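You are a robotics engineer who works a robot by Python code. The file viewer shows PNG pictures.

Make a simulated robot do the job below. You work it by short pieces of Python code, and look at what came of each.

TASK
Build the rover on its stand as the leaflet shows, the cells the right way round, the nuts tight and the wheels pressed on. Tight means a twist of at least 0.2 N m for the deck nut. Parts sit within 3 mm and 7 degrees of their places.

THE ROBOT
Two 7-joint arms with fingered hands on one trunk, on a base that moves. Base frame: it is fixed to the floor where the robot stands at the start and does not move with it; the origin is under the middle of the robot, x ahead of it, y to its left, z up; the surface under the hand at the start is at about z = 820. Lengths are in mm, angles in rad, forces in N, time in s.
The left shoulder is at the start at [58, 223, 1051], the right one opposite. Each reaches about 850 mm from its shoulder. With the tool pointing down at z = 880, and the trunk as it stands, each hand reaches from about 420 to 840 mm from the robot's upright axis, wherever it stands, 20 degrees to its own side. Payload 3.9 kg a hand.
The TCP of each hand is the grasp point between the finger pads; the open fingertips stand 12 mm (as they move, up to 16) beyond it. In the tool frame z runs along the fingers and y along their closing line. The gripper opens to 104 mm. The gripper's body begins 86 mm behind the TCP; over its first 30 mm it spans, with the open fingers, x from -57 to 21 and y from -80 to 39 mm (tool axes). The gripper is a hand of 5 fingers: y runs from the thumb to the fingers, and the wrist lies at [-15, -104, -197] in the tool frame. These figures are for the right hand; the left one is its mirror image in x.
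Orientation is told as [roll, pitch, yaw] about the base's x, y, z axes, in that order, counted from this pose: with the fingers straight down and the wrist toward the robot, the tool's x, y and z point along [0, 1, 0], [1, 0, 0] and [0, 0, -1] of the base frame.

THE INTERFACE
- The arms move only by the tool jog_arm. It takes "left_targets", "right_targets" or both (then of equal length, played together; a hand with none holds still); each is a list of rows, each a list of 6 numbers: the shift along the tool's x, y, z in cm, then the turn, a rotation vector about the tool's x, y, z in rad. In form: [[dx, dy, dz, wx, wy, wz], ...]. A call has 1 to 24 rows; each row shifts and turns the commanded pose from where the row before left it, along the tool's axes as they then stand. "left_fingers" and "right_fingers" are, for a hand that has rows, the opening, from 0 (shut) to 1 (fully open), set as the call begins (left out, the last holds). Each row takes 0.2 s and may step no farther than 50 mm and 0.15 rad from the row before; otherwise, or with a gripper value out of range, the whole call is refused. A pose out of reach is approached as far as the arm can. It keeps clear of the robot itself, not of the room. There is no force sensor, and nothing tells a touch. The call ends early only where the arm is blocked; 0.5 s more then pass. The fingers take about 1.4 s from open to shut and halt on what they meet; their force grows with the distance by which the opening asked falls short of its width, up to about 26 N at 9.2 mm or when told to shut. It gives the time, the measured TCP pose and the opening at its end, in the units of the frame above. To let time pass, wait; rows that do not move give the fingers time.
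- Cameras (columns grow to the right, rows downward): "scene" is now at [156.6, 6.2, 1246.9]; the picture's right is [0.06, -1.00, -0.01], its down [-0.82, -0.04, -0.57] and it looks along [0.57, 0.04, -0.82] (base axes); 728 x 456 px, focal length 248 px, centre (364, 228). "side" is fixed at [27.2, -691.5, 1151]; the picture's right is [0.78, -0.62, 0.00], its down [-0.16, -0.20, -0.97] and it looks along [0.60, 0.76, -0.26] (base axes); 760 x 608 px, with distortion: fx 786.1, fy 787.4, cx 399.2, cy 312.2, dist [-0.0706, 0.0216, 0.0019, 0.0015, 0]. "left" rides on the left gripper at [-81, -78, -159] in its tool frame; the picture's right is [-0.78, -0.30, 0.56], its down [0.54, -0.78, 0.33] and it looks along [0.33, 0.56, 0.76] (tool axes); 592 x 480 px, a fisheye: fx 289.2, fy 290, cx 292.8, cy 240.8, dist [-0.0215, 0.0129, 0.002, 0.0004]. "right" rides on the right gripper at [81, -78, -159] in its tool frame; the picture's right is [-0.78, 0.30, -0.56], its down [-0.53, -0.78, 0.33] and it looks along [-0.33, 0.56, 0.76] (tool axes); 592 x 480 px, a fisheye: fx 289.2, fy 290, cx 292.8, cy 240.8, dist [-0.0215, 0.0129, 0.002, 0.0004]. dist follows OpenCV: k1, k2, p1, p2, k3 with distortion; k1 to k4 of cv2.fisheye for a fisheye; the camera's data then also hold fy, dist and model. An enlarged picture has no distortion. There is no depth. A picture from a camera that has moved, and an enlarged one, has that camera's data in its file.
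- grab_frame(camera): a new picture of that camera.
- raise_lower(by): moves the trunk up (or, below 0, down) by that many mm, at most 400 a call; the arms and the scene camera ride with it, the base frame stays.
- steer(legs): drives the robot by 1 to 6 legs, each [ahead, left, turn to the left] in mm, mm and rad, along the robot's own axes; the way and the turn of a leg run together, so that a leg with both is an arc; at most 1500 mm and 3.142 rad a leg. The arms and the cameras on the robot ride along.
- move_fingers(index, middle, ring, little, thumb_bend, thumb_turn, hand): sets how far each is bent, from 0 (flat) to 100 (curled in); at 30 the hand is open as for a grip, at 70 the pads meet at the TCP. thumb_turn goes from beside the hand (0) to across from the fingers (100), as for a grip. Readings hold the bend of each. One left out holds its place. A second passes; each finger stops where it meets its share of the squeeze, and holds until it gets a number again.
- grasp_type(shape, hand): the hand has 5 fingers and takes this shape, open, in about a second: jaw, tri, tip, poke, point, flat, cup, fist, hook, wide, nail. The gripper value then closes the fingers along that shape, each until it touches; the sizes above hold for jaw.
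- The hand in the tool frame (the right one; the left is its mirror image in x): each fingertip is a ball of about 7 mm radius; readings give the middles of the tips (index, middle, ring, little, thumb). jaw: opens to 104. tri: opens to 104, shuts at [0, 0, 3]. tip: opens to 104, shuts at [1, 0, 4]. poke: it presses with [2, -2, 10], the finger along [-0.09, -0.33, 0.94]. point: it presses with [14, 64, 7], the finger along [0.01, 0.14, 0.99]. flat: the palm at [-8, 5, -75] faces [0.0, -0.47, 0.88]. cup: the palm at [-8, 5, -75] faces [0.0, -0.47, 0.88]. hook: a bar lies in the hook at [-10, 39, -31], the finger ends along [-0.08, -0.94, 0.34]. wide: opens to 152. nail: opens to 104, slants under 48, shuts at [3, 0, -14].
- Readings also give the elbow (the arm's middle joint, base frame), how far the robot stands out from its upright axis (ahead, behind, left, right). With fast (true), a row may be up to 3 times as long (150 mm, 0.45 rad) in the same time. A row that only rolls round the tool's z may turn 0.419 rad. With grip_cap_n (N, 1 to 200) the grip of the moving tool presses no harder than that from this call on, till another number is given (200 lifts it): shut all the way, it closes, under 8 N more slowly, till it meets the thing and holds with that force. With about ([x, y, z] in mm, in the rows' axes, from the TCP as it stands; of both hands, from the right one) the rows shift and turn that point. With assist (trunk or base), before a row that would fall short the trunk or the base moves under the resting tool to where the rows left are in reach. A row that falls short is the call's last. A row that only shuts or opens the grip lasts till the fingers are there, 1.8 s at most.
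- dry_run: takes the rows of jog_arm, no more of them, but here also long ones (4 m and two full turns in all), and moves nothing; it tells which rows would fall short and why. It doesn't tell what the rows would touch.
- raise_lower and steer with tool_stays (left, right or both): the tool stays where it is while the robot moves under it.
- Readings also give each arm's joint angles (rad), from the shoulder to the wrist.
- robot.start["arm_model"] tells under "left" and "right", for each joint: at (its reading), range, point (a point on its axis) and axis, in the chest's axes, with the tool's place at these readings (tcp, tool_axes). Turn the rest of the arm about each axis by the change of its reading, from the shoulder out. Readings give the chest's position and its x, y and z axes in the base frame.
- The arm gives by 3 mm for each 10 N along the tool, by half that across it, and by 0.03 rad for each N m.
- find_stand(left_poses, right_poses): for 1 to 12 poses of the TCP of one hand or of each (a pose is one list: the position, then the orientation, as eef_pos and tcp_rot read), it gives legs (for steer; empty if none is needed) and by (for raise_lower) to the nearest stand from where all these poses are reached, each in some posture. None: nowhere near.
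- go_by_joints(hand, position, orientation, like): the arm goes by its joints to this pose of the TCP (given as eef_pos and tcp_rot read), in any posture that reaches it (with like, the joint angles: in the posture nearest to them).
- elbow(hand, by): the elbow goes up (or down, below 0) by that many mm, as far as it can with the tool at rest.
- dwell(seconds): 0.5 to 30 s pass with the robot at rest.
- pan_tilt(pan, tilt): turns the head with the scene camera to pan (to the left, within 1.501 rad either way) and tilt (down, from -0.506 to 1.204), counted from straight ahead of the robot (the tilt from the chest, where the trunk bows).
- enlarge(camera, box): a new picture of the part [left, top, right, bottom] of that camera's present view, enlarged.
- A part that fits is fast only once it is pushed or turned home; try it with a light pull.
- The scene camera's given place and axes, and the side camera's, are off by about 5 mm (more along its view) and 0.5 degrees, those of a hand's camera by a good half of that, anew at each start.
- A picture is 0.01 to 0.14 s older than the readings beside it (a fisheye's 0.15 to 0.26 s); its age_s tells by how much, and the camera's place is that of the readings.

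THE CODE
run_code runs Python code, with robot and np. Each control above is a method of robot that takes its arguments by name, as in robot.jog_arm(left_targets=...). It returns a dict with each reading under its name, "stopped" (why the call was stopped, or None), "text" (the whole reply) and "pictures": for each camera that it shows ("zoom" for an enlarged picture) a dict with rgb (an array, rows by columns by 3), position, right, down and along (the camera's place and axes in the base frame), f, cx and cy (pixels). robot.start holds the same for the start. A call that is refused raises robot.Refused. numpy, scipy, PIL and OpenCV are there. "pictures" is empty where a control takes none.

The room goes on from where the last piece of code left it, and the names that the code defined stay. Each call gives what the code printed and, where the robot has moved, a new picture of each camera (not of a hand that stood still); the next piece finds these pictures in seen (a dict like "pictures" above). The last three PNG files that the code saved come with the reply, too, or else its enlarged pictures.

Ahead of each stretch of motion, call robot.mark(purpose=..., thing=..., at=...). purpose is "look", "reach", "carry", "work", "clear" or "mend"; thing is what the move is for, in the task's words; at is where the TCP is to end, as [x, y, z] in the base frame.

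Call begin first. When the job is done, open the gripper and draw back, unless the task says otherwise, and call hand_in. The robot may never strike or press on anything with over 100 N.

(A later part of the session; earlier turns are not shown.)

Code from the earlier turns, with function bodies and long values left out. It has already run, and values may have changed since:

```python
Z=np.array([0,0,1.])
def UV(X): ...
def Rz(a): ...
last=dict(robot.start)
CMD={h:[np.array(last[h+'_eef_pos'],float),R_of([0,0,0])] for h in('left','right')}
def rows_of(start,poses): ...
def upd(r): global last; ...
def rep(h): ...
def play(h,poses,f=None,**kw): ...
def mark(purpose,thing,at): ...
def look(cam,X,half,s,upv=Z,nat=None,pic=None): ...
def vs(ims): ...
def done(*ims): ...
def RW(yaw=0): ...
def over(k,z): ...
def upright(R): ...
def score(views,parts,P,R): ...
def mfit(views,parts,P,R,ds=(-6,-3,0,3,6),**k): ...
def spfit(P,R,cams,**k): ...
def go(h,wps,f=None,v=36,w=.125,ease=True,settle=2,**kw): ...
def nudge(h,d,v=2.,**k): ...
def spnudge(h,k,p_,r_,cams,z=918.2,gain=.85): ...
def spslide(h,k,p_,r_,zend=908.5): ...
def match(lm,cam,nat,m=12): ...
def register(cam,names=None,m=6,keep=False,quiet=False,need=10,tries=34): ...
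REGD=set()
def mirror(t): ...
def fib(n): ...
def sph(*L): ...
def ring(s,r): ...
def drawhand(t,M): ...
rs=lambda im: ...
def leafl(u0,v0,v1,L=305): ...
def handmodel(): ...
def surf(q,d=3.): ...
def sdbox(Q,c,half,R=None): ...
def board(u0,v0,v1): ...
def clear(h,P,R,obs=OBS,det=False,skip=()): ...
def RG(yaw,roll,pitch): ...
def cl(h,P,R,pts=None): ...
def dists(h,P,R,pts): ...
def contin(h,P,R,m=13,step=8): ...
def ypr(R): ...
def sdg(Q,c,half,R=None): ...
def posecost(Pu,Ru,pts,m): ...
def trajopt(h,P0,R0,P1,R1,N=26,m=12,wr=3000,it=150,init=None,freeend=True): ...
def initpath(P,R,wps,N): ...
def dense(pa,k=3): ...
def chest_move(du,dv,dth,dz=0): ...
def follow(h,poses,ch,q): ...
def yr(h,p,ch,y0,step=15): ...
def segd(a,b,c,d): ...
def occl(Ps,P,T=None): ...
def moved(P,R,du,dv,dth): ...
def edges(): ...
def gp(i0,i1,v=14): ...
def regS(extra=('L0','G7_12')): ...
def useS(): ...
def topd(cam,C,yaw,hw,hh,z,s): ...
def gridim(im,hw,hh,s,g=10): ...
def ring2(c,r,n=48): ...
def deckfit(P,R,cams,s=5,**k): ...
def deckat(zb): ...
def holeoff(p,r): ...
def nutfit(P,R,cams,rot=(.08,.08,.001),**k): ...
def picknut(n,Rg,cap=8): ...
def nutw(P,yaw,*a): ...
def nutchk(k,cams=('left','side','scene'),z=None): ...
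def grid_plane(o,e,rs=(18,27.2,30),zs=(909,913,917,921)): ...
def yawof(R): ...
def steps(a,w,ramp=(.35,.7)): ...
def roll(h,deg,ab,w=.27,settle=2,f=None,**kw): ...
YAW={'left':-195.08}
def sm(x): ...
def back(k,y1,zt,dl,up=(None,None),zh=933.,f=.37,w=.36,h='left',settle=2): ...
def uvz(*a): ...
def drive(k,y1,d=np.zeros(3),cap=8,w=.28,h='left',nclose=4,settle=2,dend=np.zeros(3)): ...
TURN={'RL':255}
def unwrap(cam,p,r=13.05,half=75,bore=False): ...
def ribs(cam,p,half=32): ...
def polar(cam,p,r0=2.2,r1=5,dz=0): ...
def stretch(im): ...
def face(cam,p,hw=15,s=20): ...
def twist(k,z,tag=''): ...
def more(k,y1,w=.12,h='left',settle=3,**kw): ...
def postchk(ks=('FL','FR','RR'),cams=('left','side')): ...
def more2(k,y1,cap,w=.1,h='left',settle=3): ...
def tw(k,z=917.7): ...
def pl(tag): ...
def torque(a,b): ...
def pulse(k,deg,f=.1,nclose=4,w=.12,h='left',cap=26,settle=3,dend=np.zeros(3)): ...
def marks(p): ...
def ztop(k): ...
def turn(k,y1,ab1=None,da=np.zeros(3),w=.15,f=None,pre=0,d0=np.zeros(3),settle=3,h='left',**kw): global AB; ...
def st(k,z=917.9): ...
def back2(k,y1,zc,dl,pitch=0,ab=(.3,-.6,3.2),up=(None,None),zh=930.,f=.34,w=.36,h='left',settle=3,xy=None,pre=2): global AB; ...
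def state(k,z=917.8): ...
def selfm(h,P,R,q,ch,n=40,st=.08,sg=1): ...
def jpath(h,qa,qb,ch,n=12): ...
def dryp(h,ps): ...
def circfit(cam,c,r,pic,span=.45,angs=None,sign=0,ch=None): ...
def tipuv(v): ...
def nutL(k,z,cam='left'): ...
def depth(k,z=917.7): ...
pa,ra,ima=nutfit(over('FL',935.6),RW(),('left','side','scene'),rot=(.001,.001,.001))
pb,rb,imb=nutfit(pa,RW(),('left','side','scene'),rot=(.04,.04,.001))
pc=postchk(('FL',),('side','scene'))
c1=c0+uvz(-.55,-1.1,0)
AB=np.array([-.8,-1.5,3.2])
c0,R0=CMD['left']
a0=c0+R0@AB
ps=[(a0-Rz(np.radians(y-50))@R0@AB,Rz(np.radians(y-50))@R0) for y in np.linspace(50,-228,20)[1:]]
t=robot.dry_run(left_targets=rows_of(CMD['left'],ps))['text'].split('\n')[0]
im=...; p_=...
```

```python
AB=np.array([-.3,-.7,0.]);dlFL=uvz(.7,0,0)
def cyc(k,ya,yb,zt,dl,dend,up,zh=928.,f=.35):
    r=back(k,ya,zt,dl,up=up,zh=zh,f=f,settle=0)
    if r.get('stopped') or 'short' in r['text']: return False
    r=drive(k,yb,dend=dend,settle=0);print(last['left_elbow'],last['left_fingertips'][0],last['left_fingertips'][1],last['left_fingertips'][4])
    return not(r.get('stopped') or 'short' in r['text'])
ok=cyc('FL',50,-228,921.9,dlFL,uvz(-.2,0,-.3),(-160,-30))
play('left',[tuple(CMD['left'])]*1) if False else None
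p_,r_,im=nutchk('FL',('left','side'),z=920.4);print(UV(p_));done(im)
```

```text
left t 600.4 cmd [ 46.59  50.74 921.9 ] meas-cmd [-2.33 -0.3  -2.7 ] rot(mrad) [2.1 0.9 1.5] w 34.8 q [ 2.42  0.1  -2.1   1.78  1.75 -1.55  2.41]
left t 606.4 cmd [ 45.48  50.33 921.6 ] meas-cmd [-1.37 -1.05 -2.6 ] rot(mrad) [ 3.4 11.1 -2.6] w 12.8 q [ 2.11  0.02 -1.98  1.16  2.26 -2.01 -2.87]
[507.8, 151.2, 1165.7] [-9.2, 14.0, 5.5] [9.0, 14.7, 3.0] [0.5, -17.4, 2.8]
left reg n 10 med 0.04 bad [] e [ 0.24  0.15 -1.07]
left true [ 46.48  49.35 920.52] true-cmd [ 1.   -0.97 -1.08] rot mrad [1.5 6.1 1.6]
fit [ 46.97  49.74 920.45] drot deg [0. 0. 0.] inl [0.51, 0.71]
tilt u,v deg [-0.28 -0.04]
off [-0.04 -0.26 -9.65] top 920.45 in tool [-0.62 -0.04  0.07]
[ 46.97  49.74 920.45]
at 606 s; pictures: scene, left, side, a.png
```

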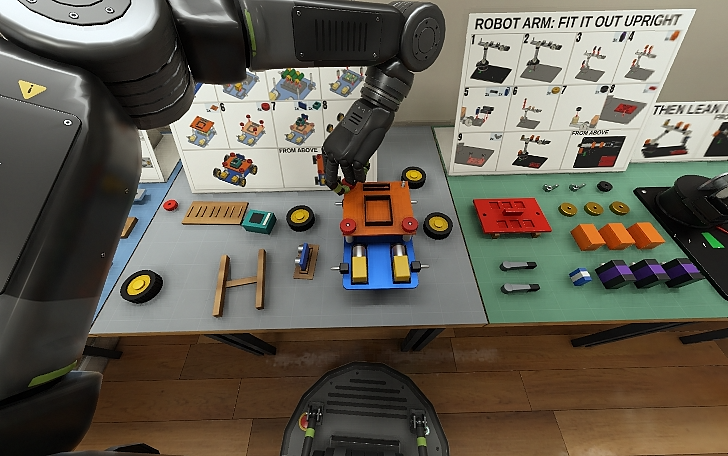

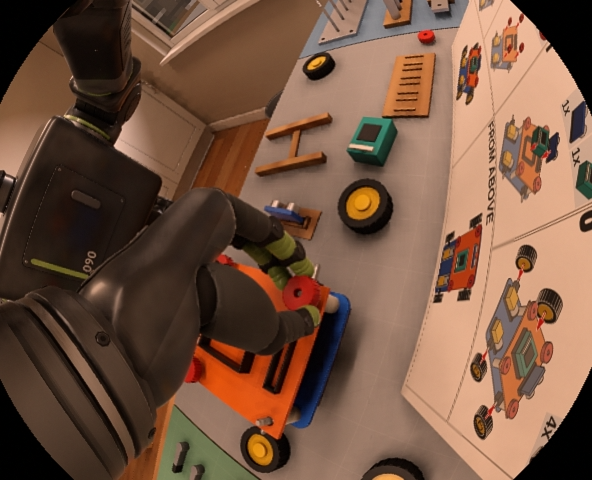

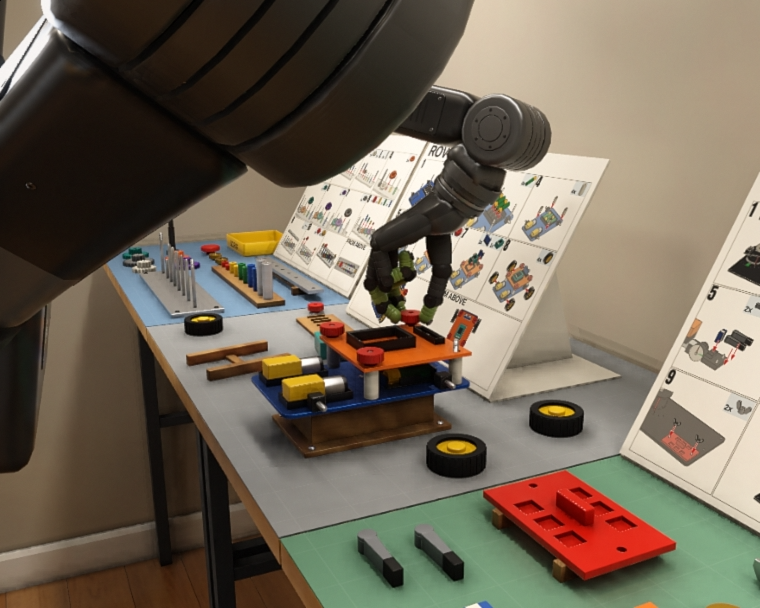

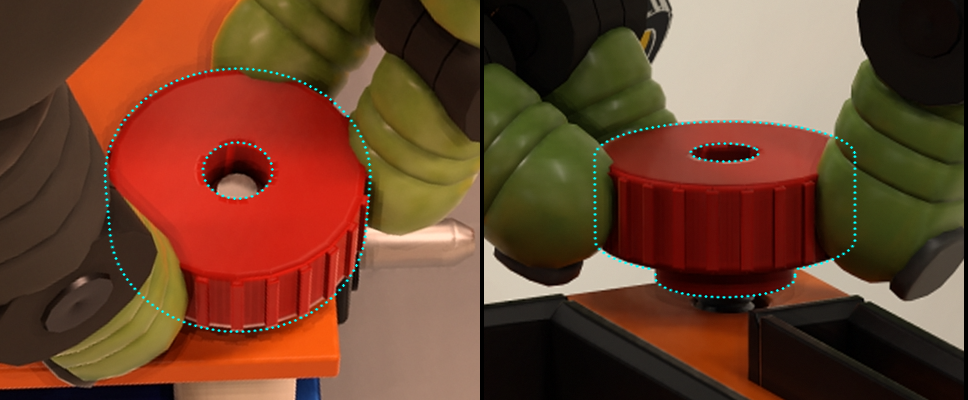

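```python
for i,zt in enumerate((921.9,921.8,921.7)):
    ok=cyc('FL',50,-228,zt,dlFL,uvz(0,0,-.1),(-160,-30))
    if not ok: break
print(TURN)
p_,r_,im=nutchk('FL',('left','side'),z=918.2);print(UV(p_));s0=st('FL',p_[2]);d=depth('FL',p_[2]);done(im,s0['im'],d)
```

```text
left t 612.1 cmd [ 46.59  50.74 921.9 ] meas-cmd [-0.65 -0.97 -3.  ] rot(mrad) [1.4 0.1 3.5] w 34.8 q [ 2.41  0.1  -2.1   1.78  1.75 -1.55  2.41]
left t 618.2 cmd [ 45.68  50.33 921.8 ] meas-cmd [-1.38 -1.01 -2.2 ] rot(mrad) [ 1.1  7.7 -0.6] w 15.8 q [ 2.13  0.02 -1.98  1.16  2.26 -2.01 -2.86]
[505.2, 154.4, 1167.6] [-9.3, 15.0, 3.6] [9.0, 15.4, 3.7] [0.0, -17.7, 3.3]
left t 624.0 cmd [ 46.59  50.74 921.8 ] meas-cmd [-1.5  -1.76 -2.2 ] rot(mrad) [ 1.3  1.5 -4.5] w 37.6 q [ 2.41  0.1  -2.09  1.78  1.75 -1.56  2.41]
left t 630.3 cmd [ 45.68  50.33 921.7 ] meas-cmd [-0.43 -1.63 -2.6 ] rot(mrad) [ 2.5  6.2 -6.6] w 19.6 q [ 2.11  0.02 -1.97  1.16  2.25 -2.02 -2.86]
[508.8, 156.3, 1164.1] [-8.3, 15.8, 2.8] [9.1, 14.8, 4.3] [-0.9, -16.4, 1.5]
left t 635.9 cmd [ 46.59  50.74 921.7 ] meas-cmd [-0.26 -2.31 -2.  ] rot(mrad) [ 0.3  5.  -2.5] w 37.2 q [ 2.4   0.1  -2.09  1.77  1.74 -1.56  2.4 ]
left t 641.7 cmd [ 45.68  50.33 921.6 ] meas-cmd [ 0.21 -1.28 -3.5 ] rot(mrad) [-2.7  3.  -1.6] w 16.6 q [ 2.11  0.03 -1.97  1.16  2.24 -2.01 -2.86]
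[507.2, 155.0, 1164.3] [-9.7, 15.6, 4.4] [7.8, 15.9, 4.1] [0.0, -17.0, 2.6]
{'RL': 1826, 'RR': 1630, 'FL': 1390}
left reg n 10 med 0.06 bad [] e [ 0.8   0.16 -0.72]
left true [ 47.66  48.23 919.88] true-cmd [ 1.97 -2.1  -1.72] rot mrad [-1.3  0.3 10.8]
fit [ 47.54  49.33 918.25] drot deg [-0.02 -0.03  0.  ] inl [0.48, 0.54]
tilt u,v deg [-0.27  0.29]
off [  0.53  -0.75 -11.84] top 918.25 in tool [-0.66  0.88  1.62]
[ 47.54  49.33 918.25]
yaw -228 twist 10.8 d [ 1.97 -2.1  -1.72] axis in tool [-0.59  0.96  6.22] rib 12.0 tips [-9.7 15.6  4.4] [ 7.8 15.9  4.1] [  0.  -17.    2.6] z [915.5, 915.8, 917.3]
   nut [47.44 49.33] marks 85.5 q 0.57
FL depth 1.090 cross -0.005  r 3.37 1.98 e 0.013 0.010 tan 0.70
at 642 s; pictures: scene, left, side, a.png, b.png, c.png
```

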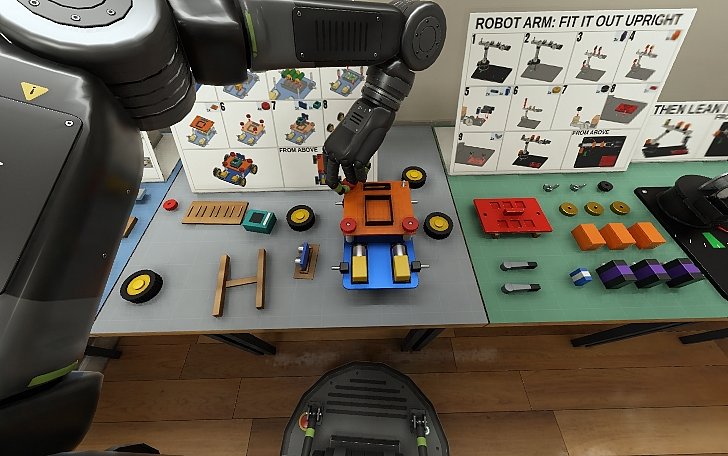

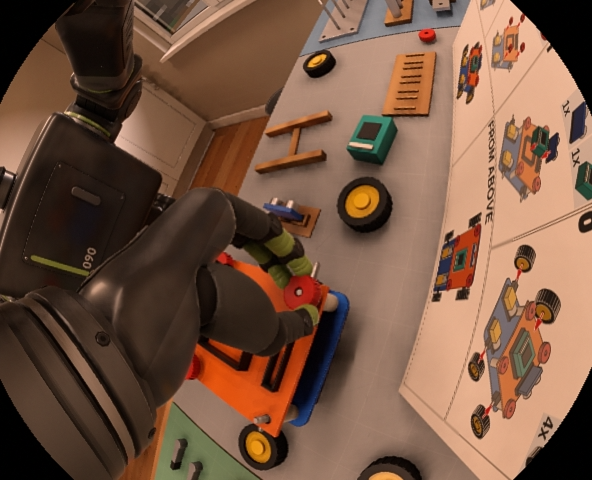

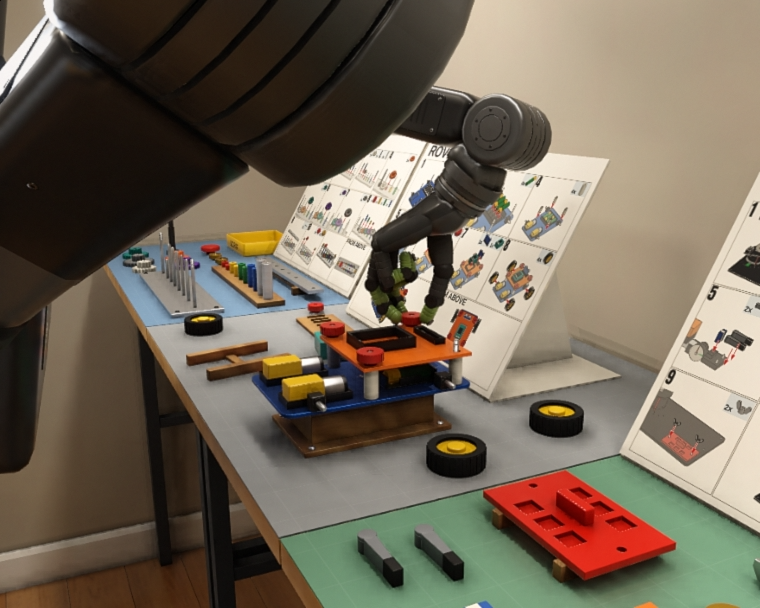

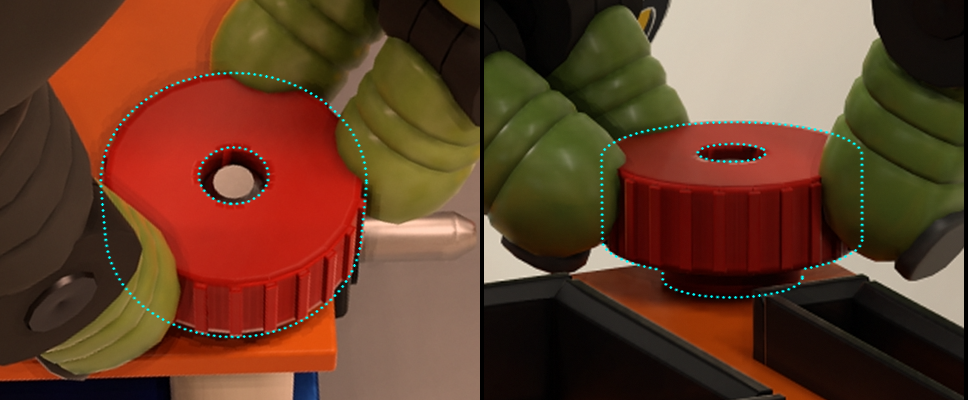

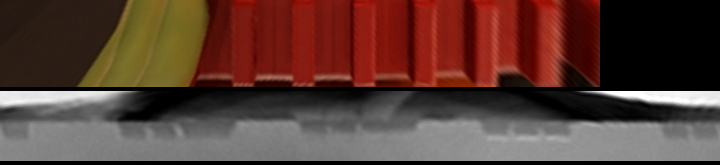

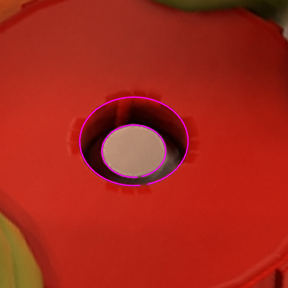

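```python
r=back2('FL',-50,927.6,uvz(.9,-.3,-1.),pitch=-6,ab=(2.4,-3.0,3.2),up=(-165,-60),zh=927.,f=.35,settle=0)
if 'short' not in r['text']:
    r=upd(robot.move_fingers(index=63.5,middle=63.5,thumb_bend=53,thumb_turn=100,hand='left'));print(last['left_bend'],last['left_elbow'])
    s0=st('FL',918.25);print(UV(s0['P']));d=depth('FL',918.25)
    done(vs([s0['im'],d]),look('left',over('FL',912),(45,35),8)['rgb'],look('side',over('FL',916),(40,30),8)['rgb'])
```

```text
left t 646.0 cmd [ 46.04  46.74 932.1 ] meas-cmd [-1.21 -0.79 -2.1 ] rot(mrad) [ 4.5  5.1 -8.3] w 36.3 q [ 2.61  0.5  -2.41  2.08  1.58 -0.34  0.77]
[62.0, 62.0, 95.0, 96.0, 54.0, 100.0] [452.7, 330.6, 1266.3]
yaw -50 twist -8.9 d [ 0.95 -1.75 -1.05] axis in tool [ 3.19 -4.8  17.  ] rib 11.2 tips [-6.  16.7  4.9] [11.4 17.5  3.6] [ -0.5 -29.9   2.9] z [927.8, 929.2, 925.2]
   nut [47.47 49.41] marks 89.2 q 0.39
[ 46.99  44.99 931.05]
FL depth 1.098 cross -0.004  r 3.37 1.97 e 0.010 0.012 tan 0.75
at 647 s; pictures: scene, left, side, a.png, b.png, c.png
```

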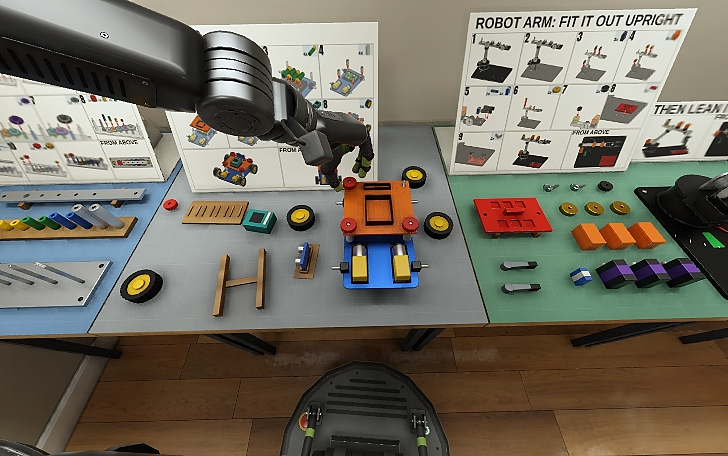

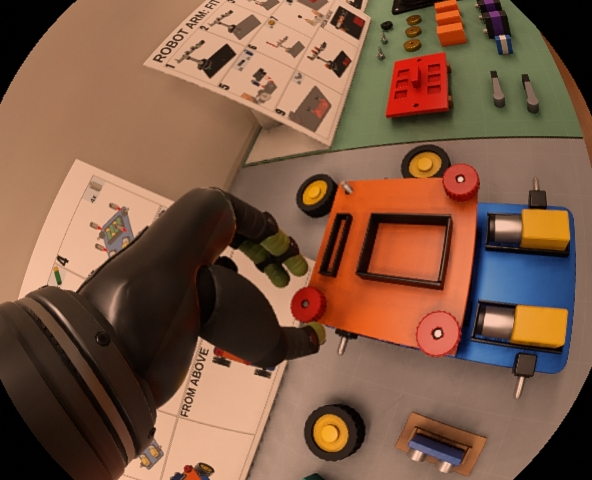

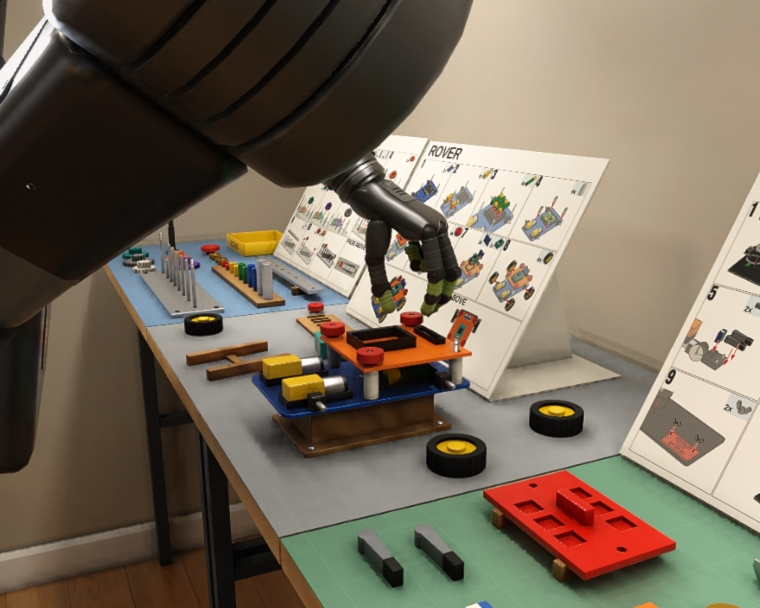

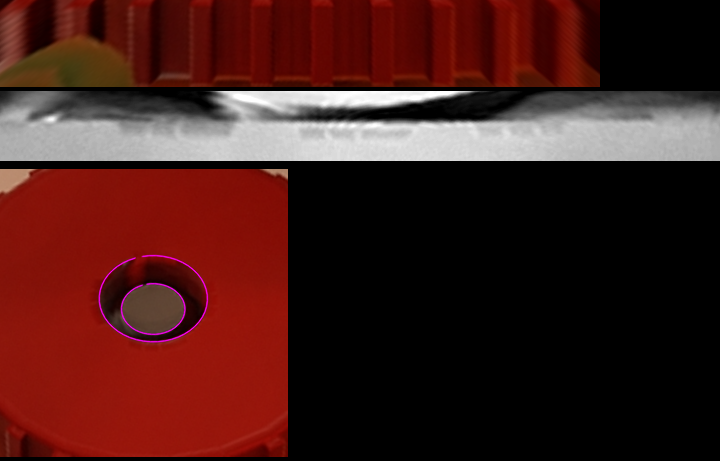

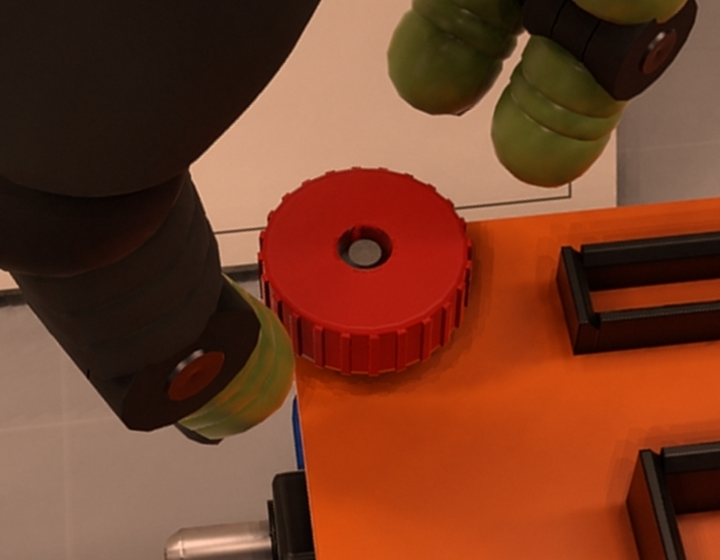

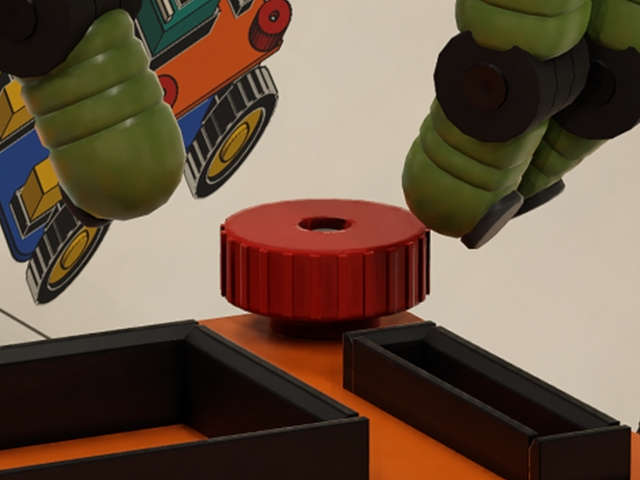

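```python
r=upd(robot.elbow(hand='left',by=-60));rep('left')
c0,R0=CMD['left'];g=c0-13.9*Z+.9*R0[:,0]-.3*R0[:,1]
go('left',[(g+6*Z,R0,5),(g,R0,2.5)],settle=2)
s0=st('FL',918.25);print(UV(s0['P']));done(s0['im'],s0['v'],look('side',over('FL',912),(40,30),8)['rgb'])
```

```text
left t 648.0 cmd [ 46.04  46.74 932.1 ] meas-cmd [-1.26 -0.59 -2.5 ] rot(mrad) [  5.9   4.9 -11.1] w 31.4 q [ 2.41  0.64 -2.15  2.08  1.48 -0.57  0.74]
left t 649.6 cmd [ 46.53  47.54 918.16] meas-cmd [-1.01 -2.47 -1.66] rot(mrad) [ 5.   2.9 -9. ] w 31.4 q [ 2.38  0.64 -2.17  2.09  1.4  -0.56  0.79]
yaw -50 twist -8.1 d [ 0.75 -1.6  -1.62] axis in tool [ 2.4  -2.89  2.62] rib 11.1 tips [-4.5 15.4  3.9] [11.3 16.6  4. ] [ -0.5 -29.9   2.9] z [914.2, 914.2, 910.7]
   nut [47.47 49.49] marks 86.1 q 0.33
[ 47.29  45.95 916.55]
at 650 s; pictures: scene, left, side, a.png, b.png, c.png
```

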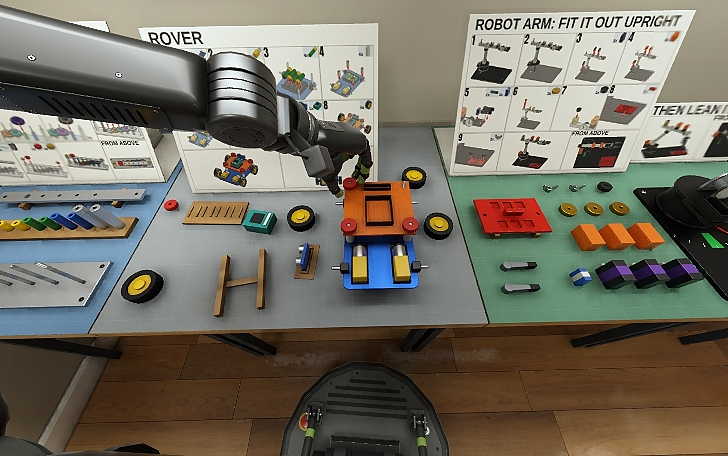

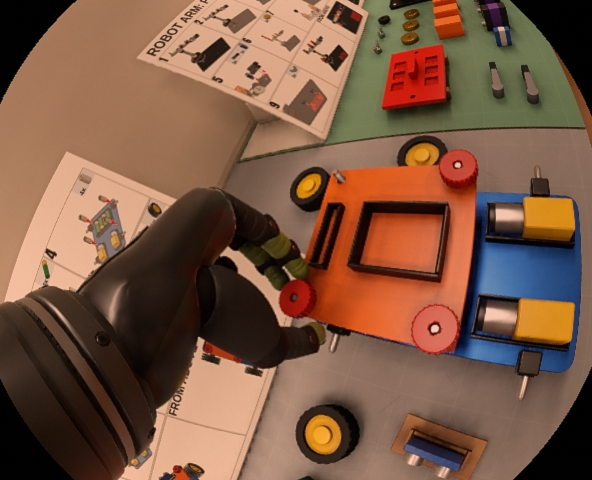

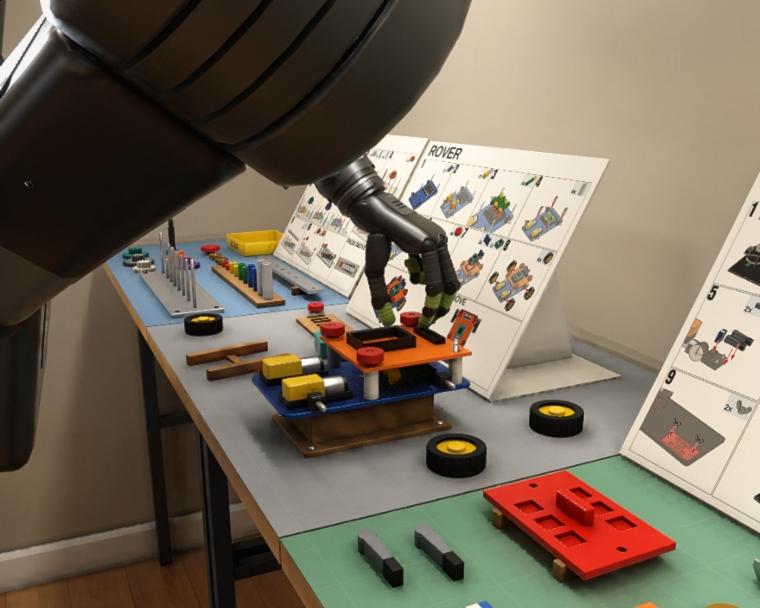

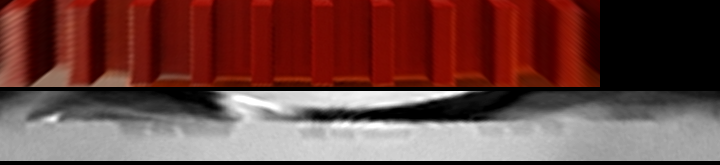

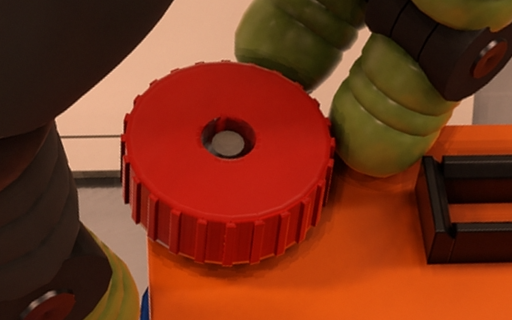

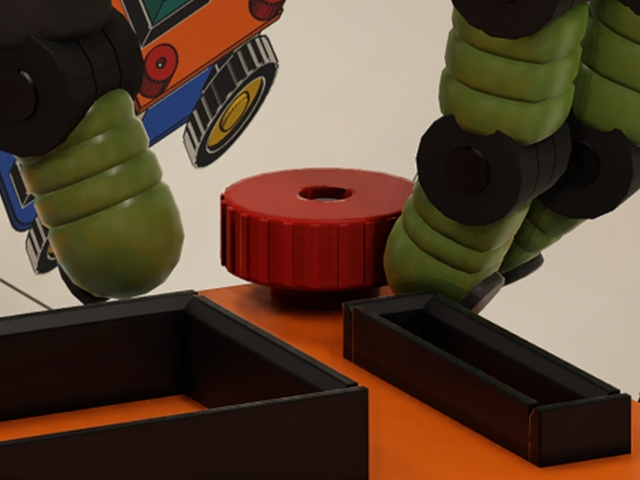

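```python
AB=s0['a'].copy();g0=CMD['left'][0].copy()
r=upd(robot.move_fingers(index=69,middle=69,thumb_bend=69,hand='left'));rep('left');ft=np.array(last['left_fingertips']);print(last['left_bend'],ft[[0,1,4]])
if ft[4,1]<-11 and ft[4,2]>2.5 and min(ft[0,1],ft[1,1])>8:
    turn('FL',-75,ab1=AB+[-.3,6.5,0],pre=3,d0=.5*Z,w=.12)
print(last['left_bend'])
s2=st('FL',918.15);done(vs([s0['im'],s2['im']]),s2['v'],look('side',over('FL',912),(40,30),8)['rgb'])
```

```text
left t 650.9 cmd [ 46.53  47.54 918.16] meas-cmd [-3.   -0.34 -1.76] rot(mrad) [ 5.8  3.5 -9. ] w 18.8 q [ 2.38  0.64 -2.17  2.09  1.41 -0.56  0.79]
[64.0, 64.0, 95.0, 96.0, 65.0, 100.0] [[ -7.3  13.2   4.6]
 [ 13.   13.7   5.8]
 [  1.5 -19.9   4.2]]
left t 653.7 cmd [ 43.67  54.26 917.99] meas-cmd [-0.26 -3.2  -2.09] rot(mrad) [ 2.8  3.8 -1.1] w 20.5 q [ 2.17  0.74 -1.96  1.93  1.98 -0.65 -0.21]
[61.0, 62.0, 95.0, 96.0, 67.0, 100.0]
tip fit doubtful 2.09860444677185 0.053665865982365446
yaw -75 twist 0.2 d [ 2.52 -2.98 -0.7 ] axis in tool [0.11 1.1  3.87] rib 4.0 tips [-8.4 15.6  5.8] [12.7 14.4  6.4] [  1.5 -17.8   4.7] z [913.1, 912.4, 910.8]
   nut [46.68 49.87] marks 5.9 q 0.13
at 654 s; pictures: scene, left, side, a.png, b.png, c.png
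```

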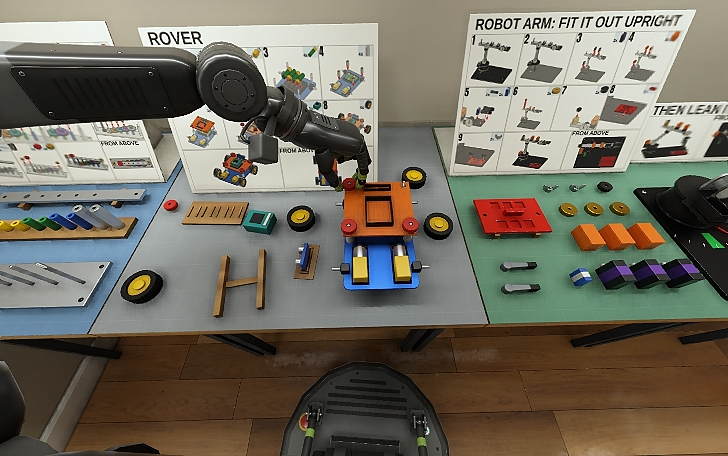

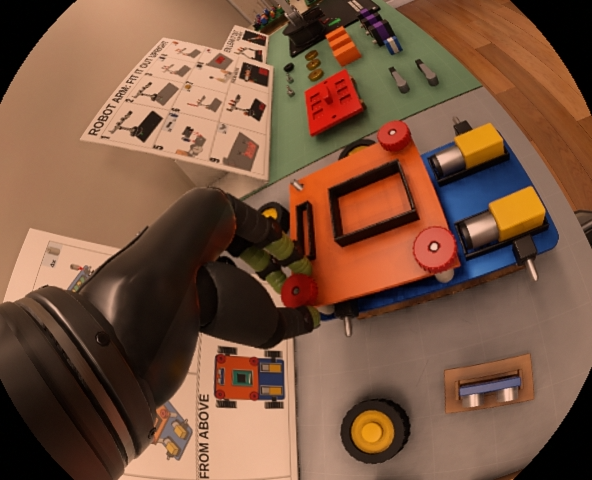

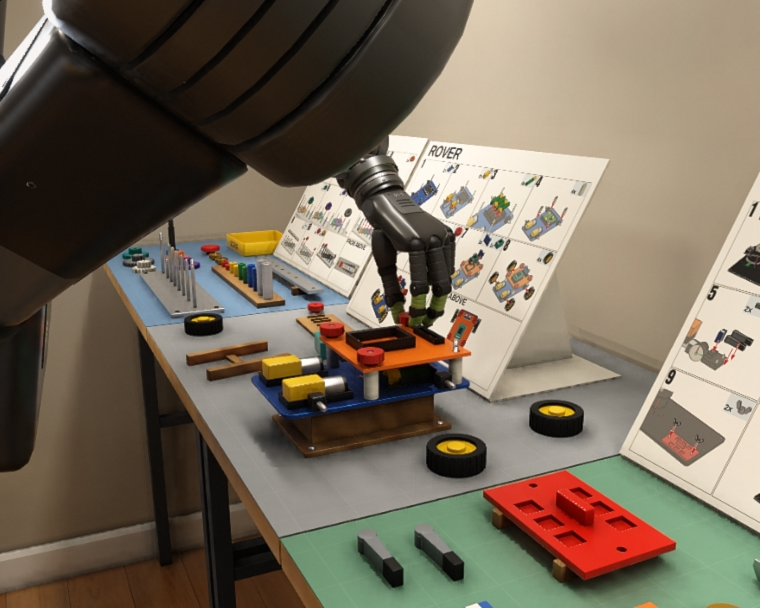

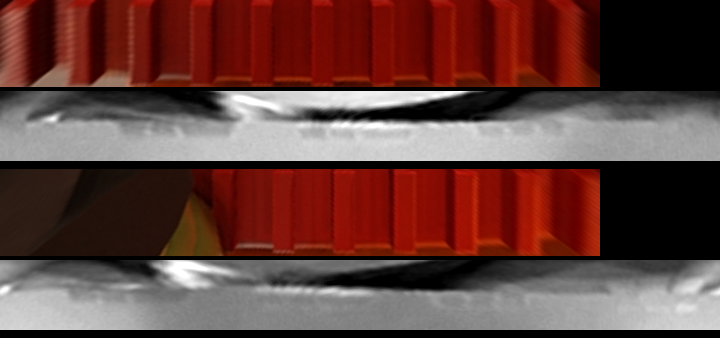

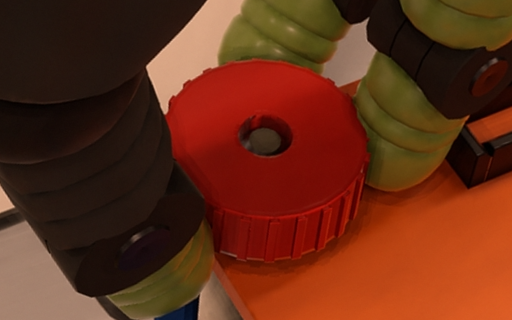

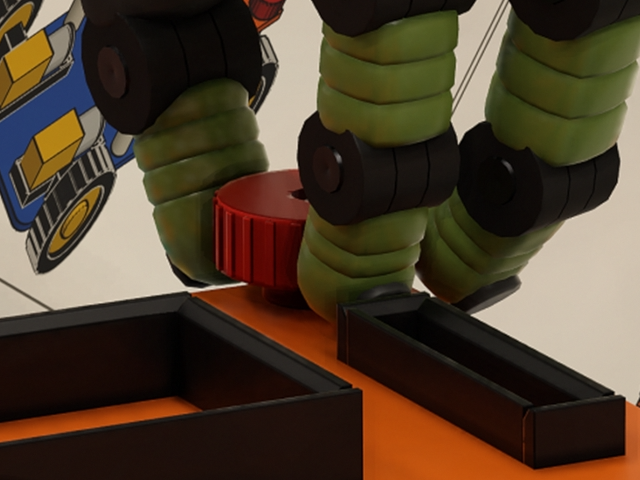

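```python
turn('FL',-75,ab1=AB+[1.4,-.5,0],pre=2,d0=.2*Z,settle=0,grip_cap_n=200);print(last['left_bend'],np.array(last['left_fingertips'])[[0,1,4]])
if last['left_fingertips'][4][1]<-15.5:
    r=upd(robot.move_fingers(index=69,middle=69,thumb_bend=69,hand='left'));rep('left');print(last['left_bend'])
s3=st('FL',918.15);done(vs([s2['im'],s3['im']]),s3['v'],look('side',over('FL',912),(40,30),8)['rgb'])
```

```text
left t 654.5 cmd [ 42.45  53.42 918.24] meas-cmd [-0.85  1.35 -3.54] rot(mrad) [ 4.5  5.3 -1.2] w 17.7 q [ 2.17  0.75 -1.96  1.94  1.98 -0.65 -0.21]
[58.0, 59.0, 95.0, 96.0, 70.0, 100.0] [[ -8.   20.    5.9]
 [ 14.2  17.4   9.1]
 [  1.  -12.    4.3]]
tip fit doubtful 2.0917943397689776 0.0420139004950455
yaw -75 twist 0.0 d [ 1.54  1.64 -1.29] axis in tool [-0.43  3.93  3.81] rib 3.1 tips [-8.  20.   5.9] [14.2 17.4  9.1] [  1.  -12.    4.3] z [913.1, 909.6, 911.4]
   nut [44.69 50.79] marks 3.6 q 0.24
at 656 s; pictures: scene, left, side, a.png, b.png, c.png
```

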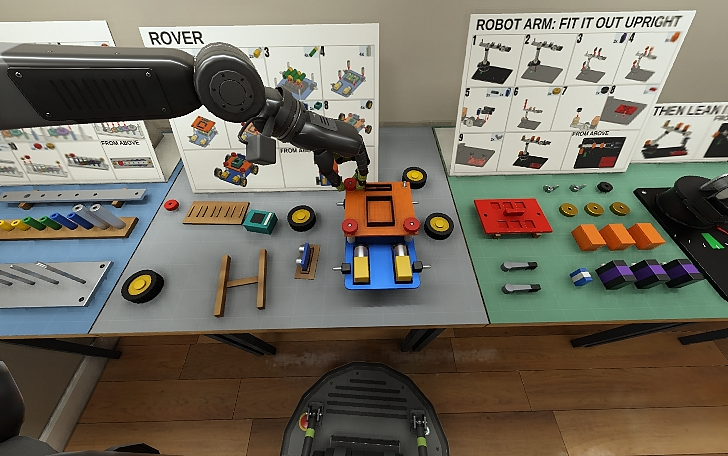

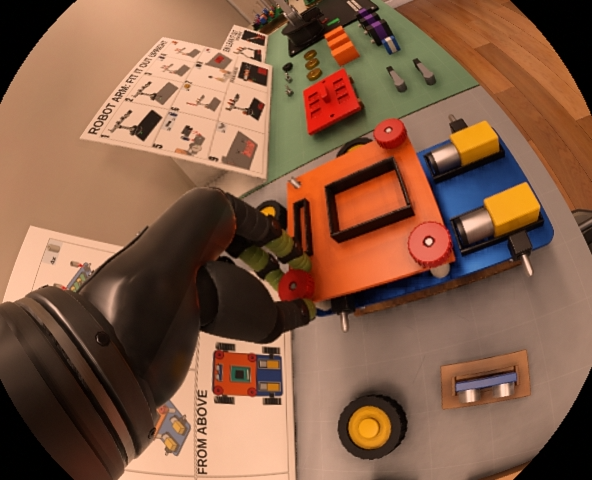

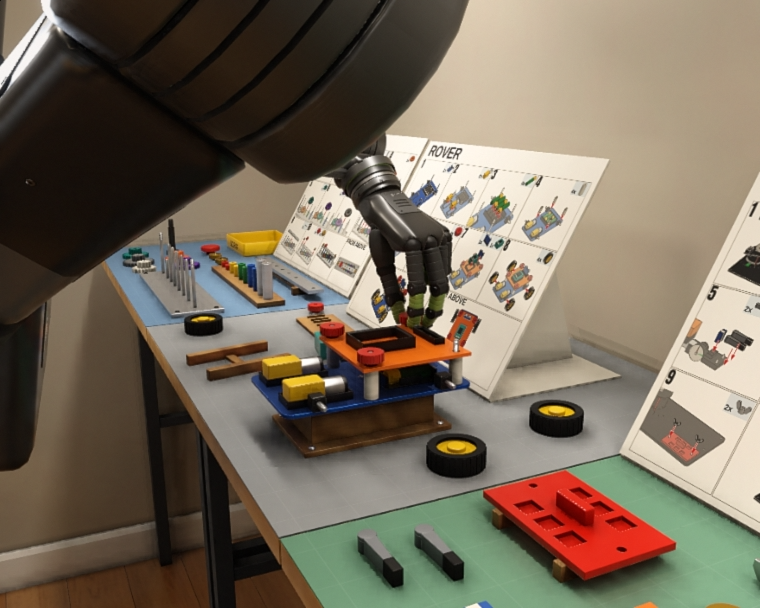

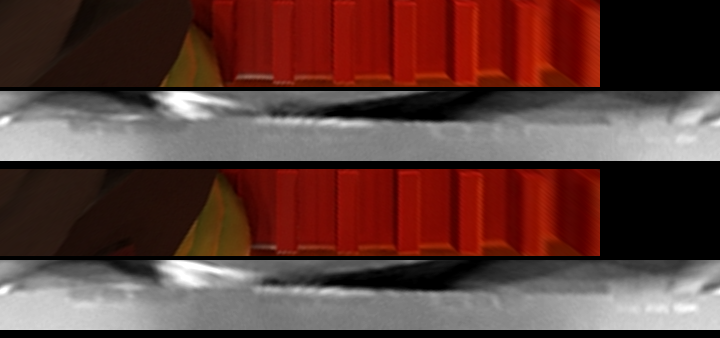

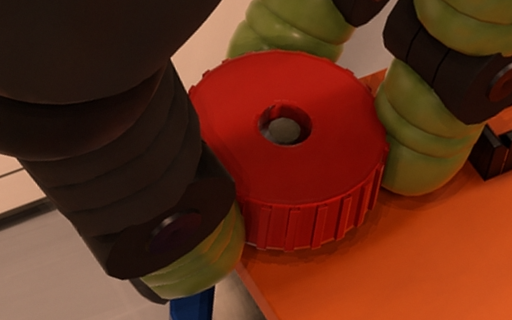

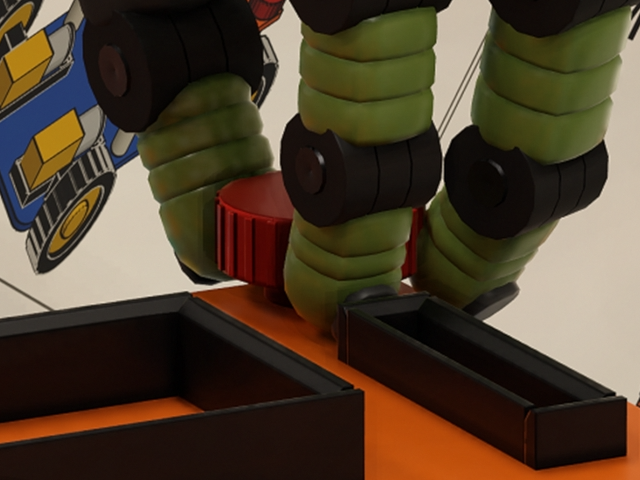

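```python
for i in range(2):
    REGD.clear();s3=st('FL',918.15)
done(s3['v'],look('side',over('FL',912),(40,30),8)['rgb'],look('scene',over('FL',912),(40,30),8)['rgb'])
```

```text
tip fit doubtful 2.081469020030698 0.05113930556089574
yaw -75 twist -0.4 d [ 1.36  1.56 -1.31] axis in tool [1.39 5.55 3.95] rib 2.7 tips [-8.  20.   5.9] [14.2 17.4  9.1] [  1.  -12.    4.3] z [913.1, 909.6, 911.4]
   nut [46.67 49.61] marks 10.2 q 0.56
yaw -75 twist -0.4 d [ 1.21  1.56 -1.25] axis in tool [-0.05  4.07  3.87] rib 2.4 tips [-8.  20.   5.9] [14.2 17.4  9.1] [  1.  -12.    4.3] z [913.1, 909.7, 911.5]
   nut [44.75 50.68] marks 7.7 q 0.28
at 661 s; pictures: a.png, b.png, c.png
```

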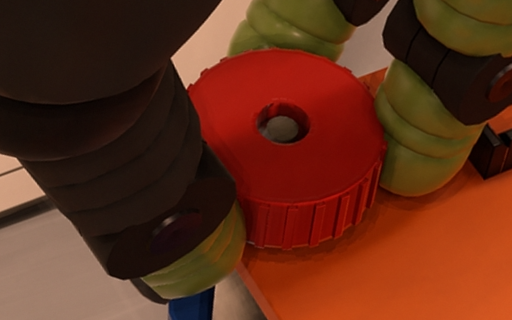

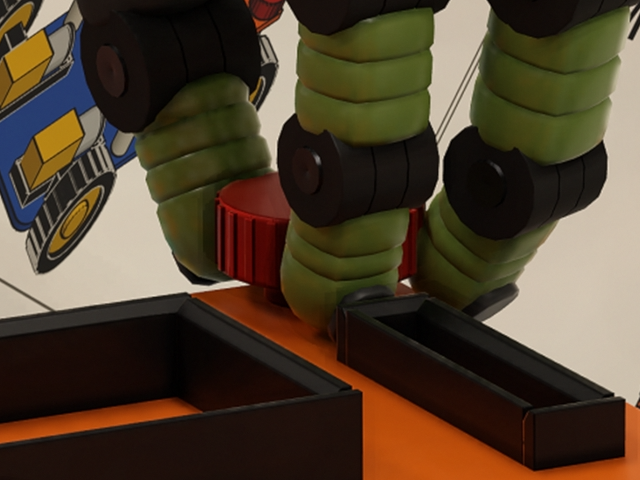

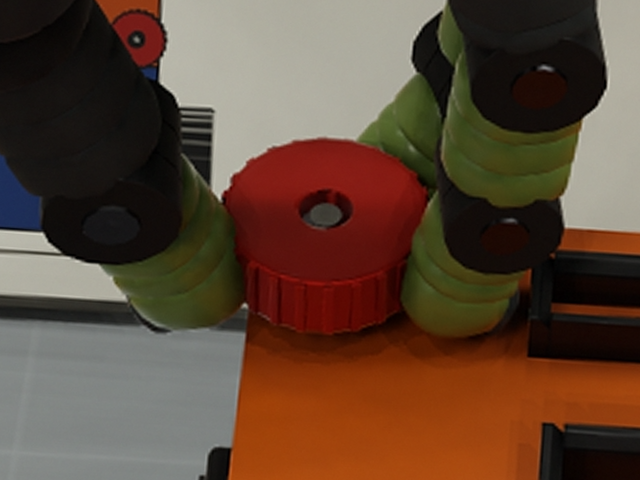

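```python
r=upd(robot.move_fingers(index=68,middle=68,hand='left'));rep('left');print(last['left_bend'])
s4=st('FL',918.15);done(vs([s2['im'],s4['im']]),s4['v'],look('scene',over('FL',912),(40,30),8)['rgb'])
```

```text
left t 665.0 cmd [ 42.45  53.42 918.24] meas-cmd [-0.37 -2.33 -2.14] rot(mrad) [ 1.1  2.4 -3. ] w 18.5 q [ 2.17  0.75 -1.95  1.94  1.98 -0.65 -0.2 ]
[61.0, 61.0, 95.0, 96.0, 68.0, 100.0]
yaw -75 twist -2.1 d [ 1.16 -1.11 -0.42] axis in tool [2.24 2.92 4.59] rib 2.9 tips [-5.7 17.6  5.7] [11.3 17.   6.2] [  0.4 -16.6   4.2] z [914.0, 913.4, 911.9]
   nut [46.64 49.61] marks 25.7 q 0.26
at 665 s; pictures: scene, left, side, a.png, b.png, c.png
```

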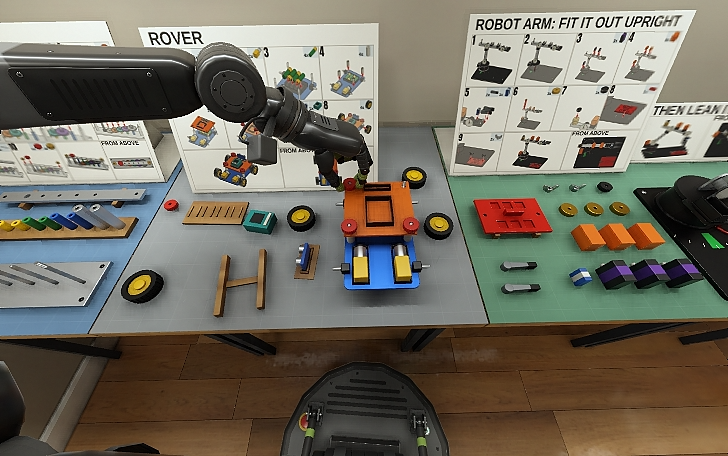

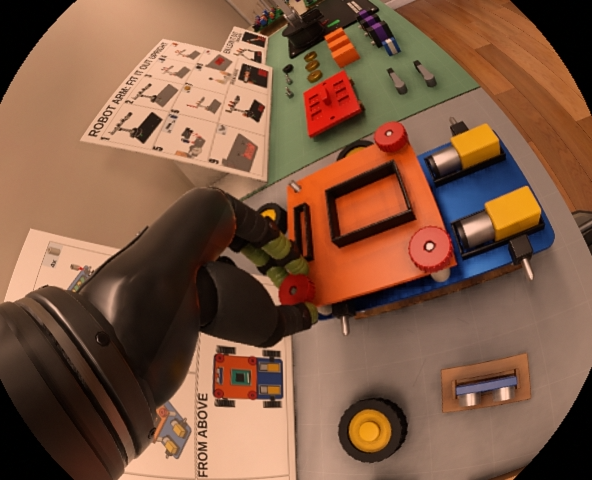

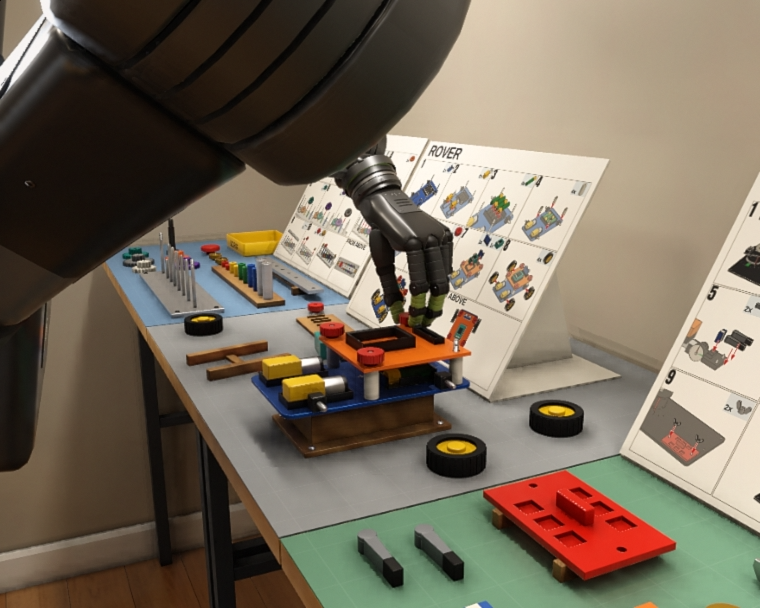

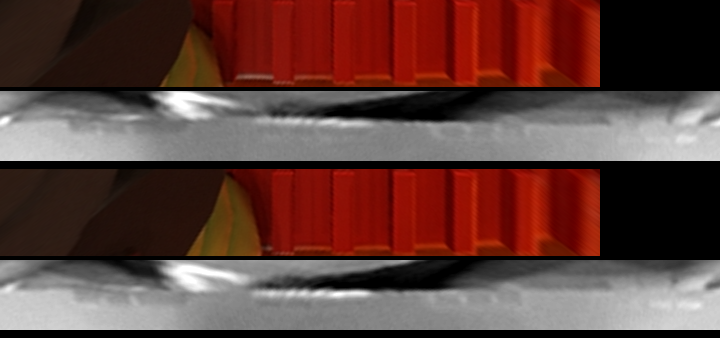

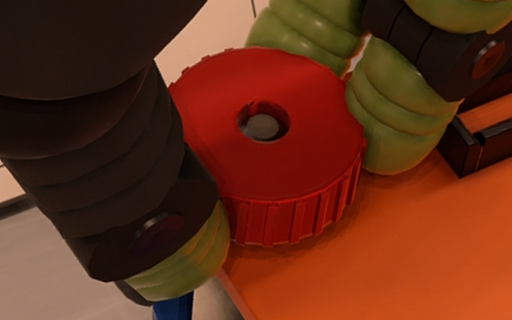

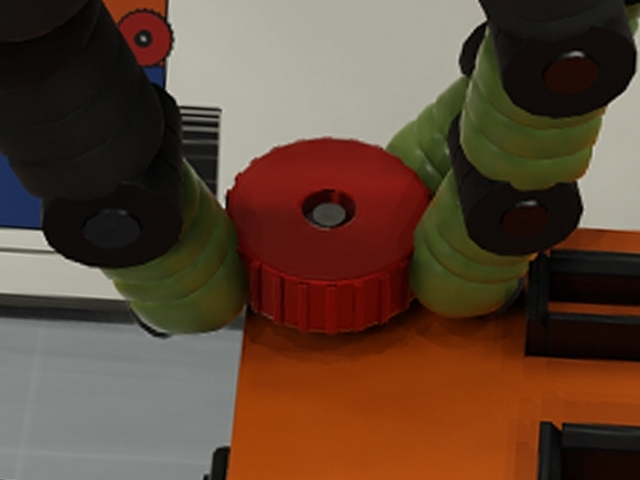

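```python
turn('FL',-125,w=.13,da=uvz(0,0,.2));print(last['left_bend'])
s5=st('FL',918.0);d=depth('FL',918.);done(vs([s4['im'],s5['im']]),s5['v'],look('scene',over('FL',912),(40,30),8)['rgb'])
```

```text
left t 667.6 cmd [ 45.76  55.84 918.44] meas-cmd [-0.39 -1.49 -0.44] rot(mrad) [-3.5  2.5  1.8] w 18.6 q [ 1.88  0.56 -1.63  1.46  2.4  -1.34 -1.28]
[61.0, 60.0, 95.0, 96.0, 67.0, 100.0]
yaw -125 twist 1.3 d [ 1.23 -2.28 -0.51] axis in tool [2.72 2.75 4.85] rib 9.5 tips [-5.7 17.6  5.7] [10.8 17.7  6.2] [  5.  -14.7   3. ] z [914.1, 913.7, 913.4]
   nut [47.36 49.33] marks 9.2 q 0.58
FL depth 0.899 cross -0.003  r 3.38 1.99 e 0.012 0.009 tan 0.86
at 668 s; pictures: scene, left, side, a.png, b.png, c.png
```

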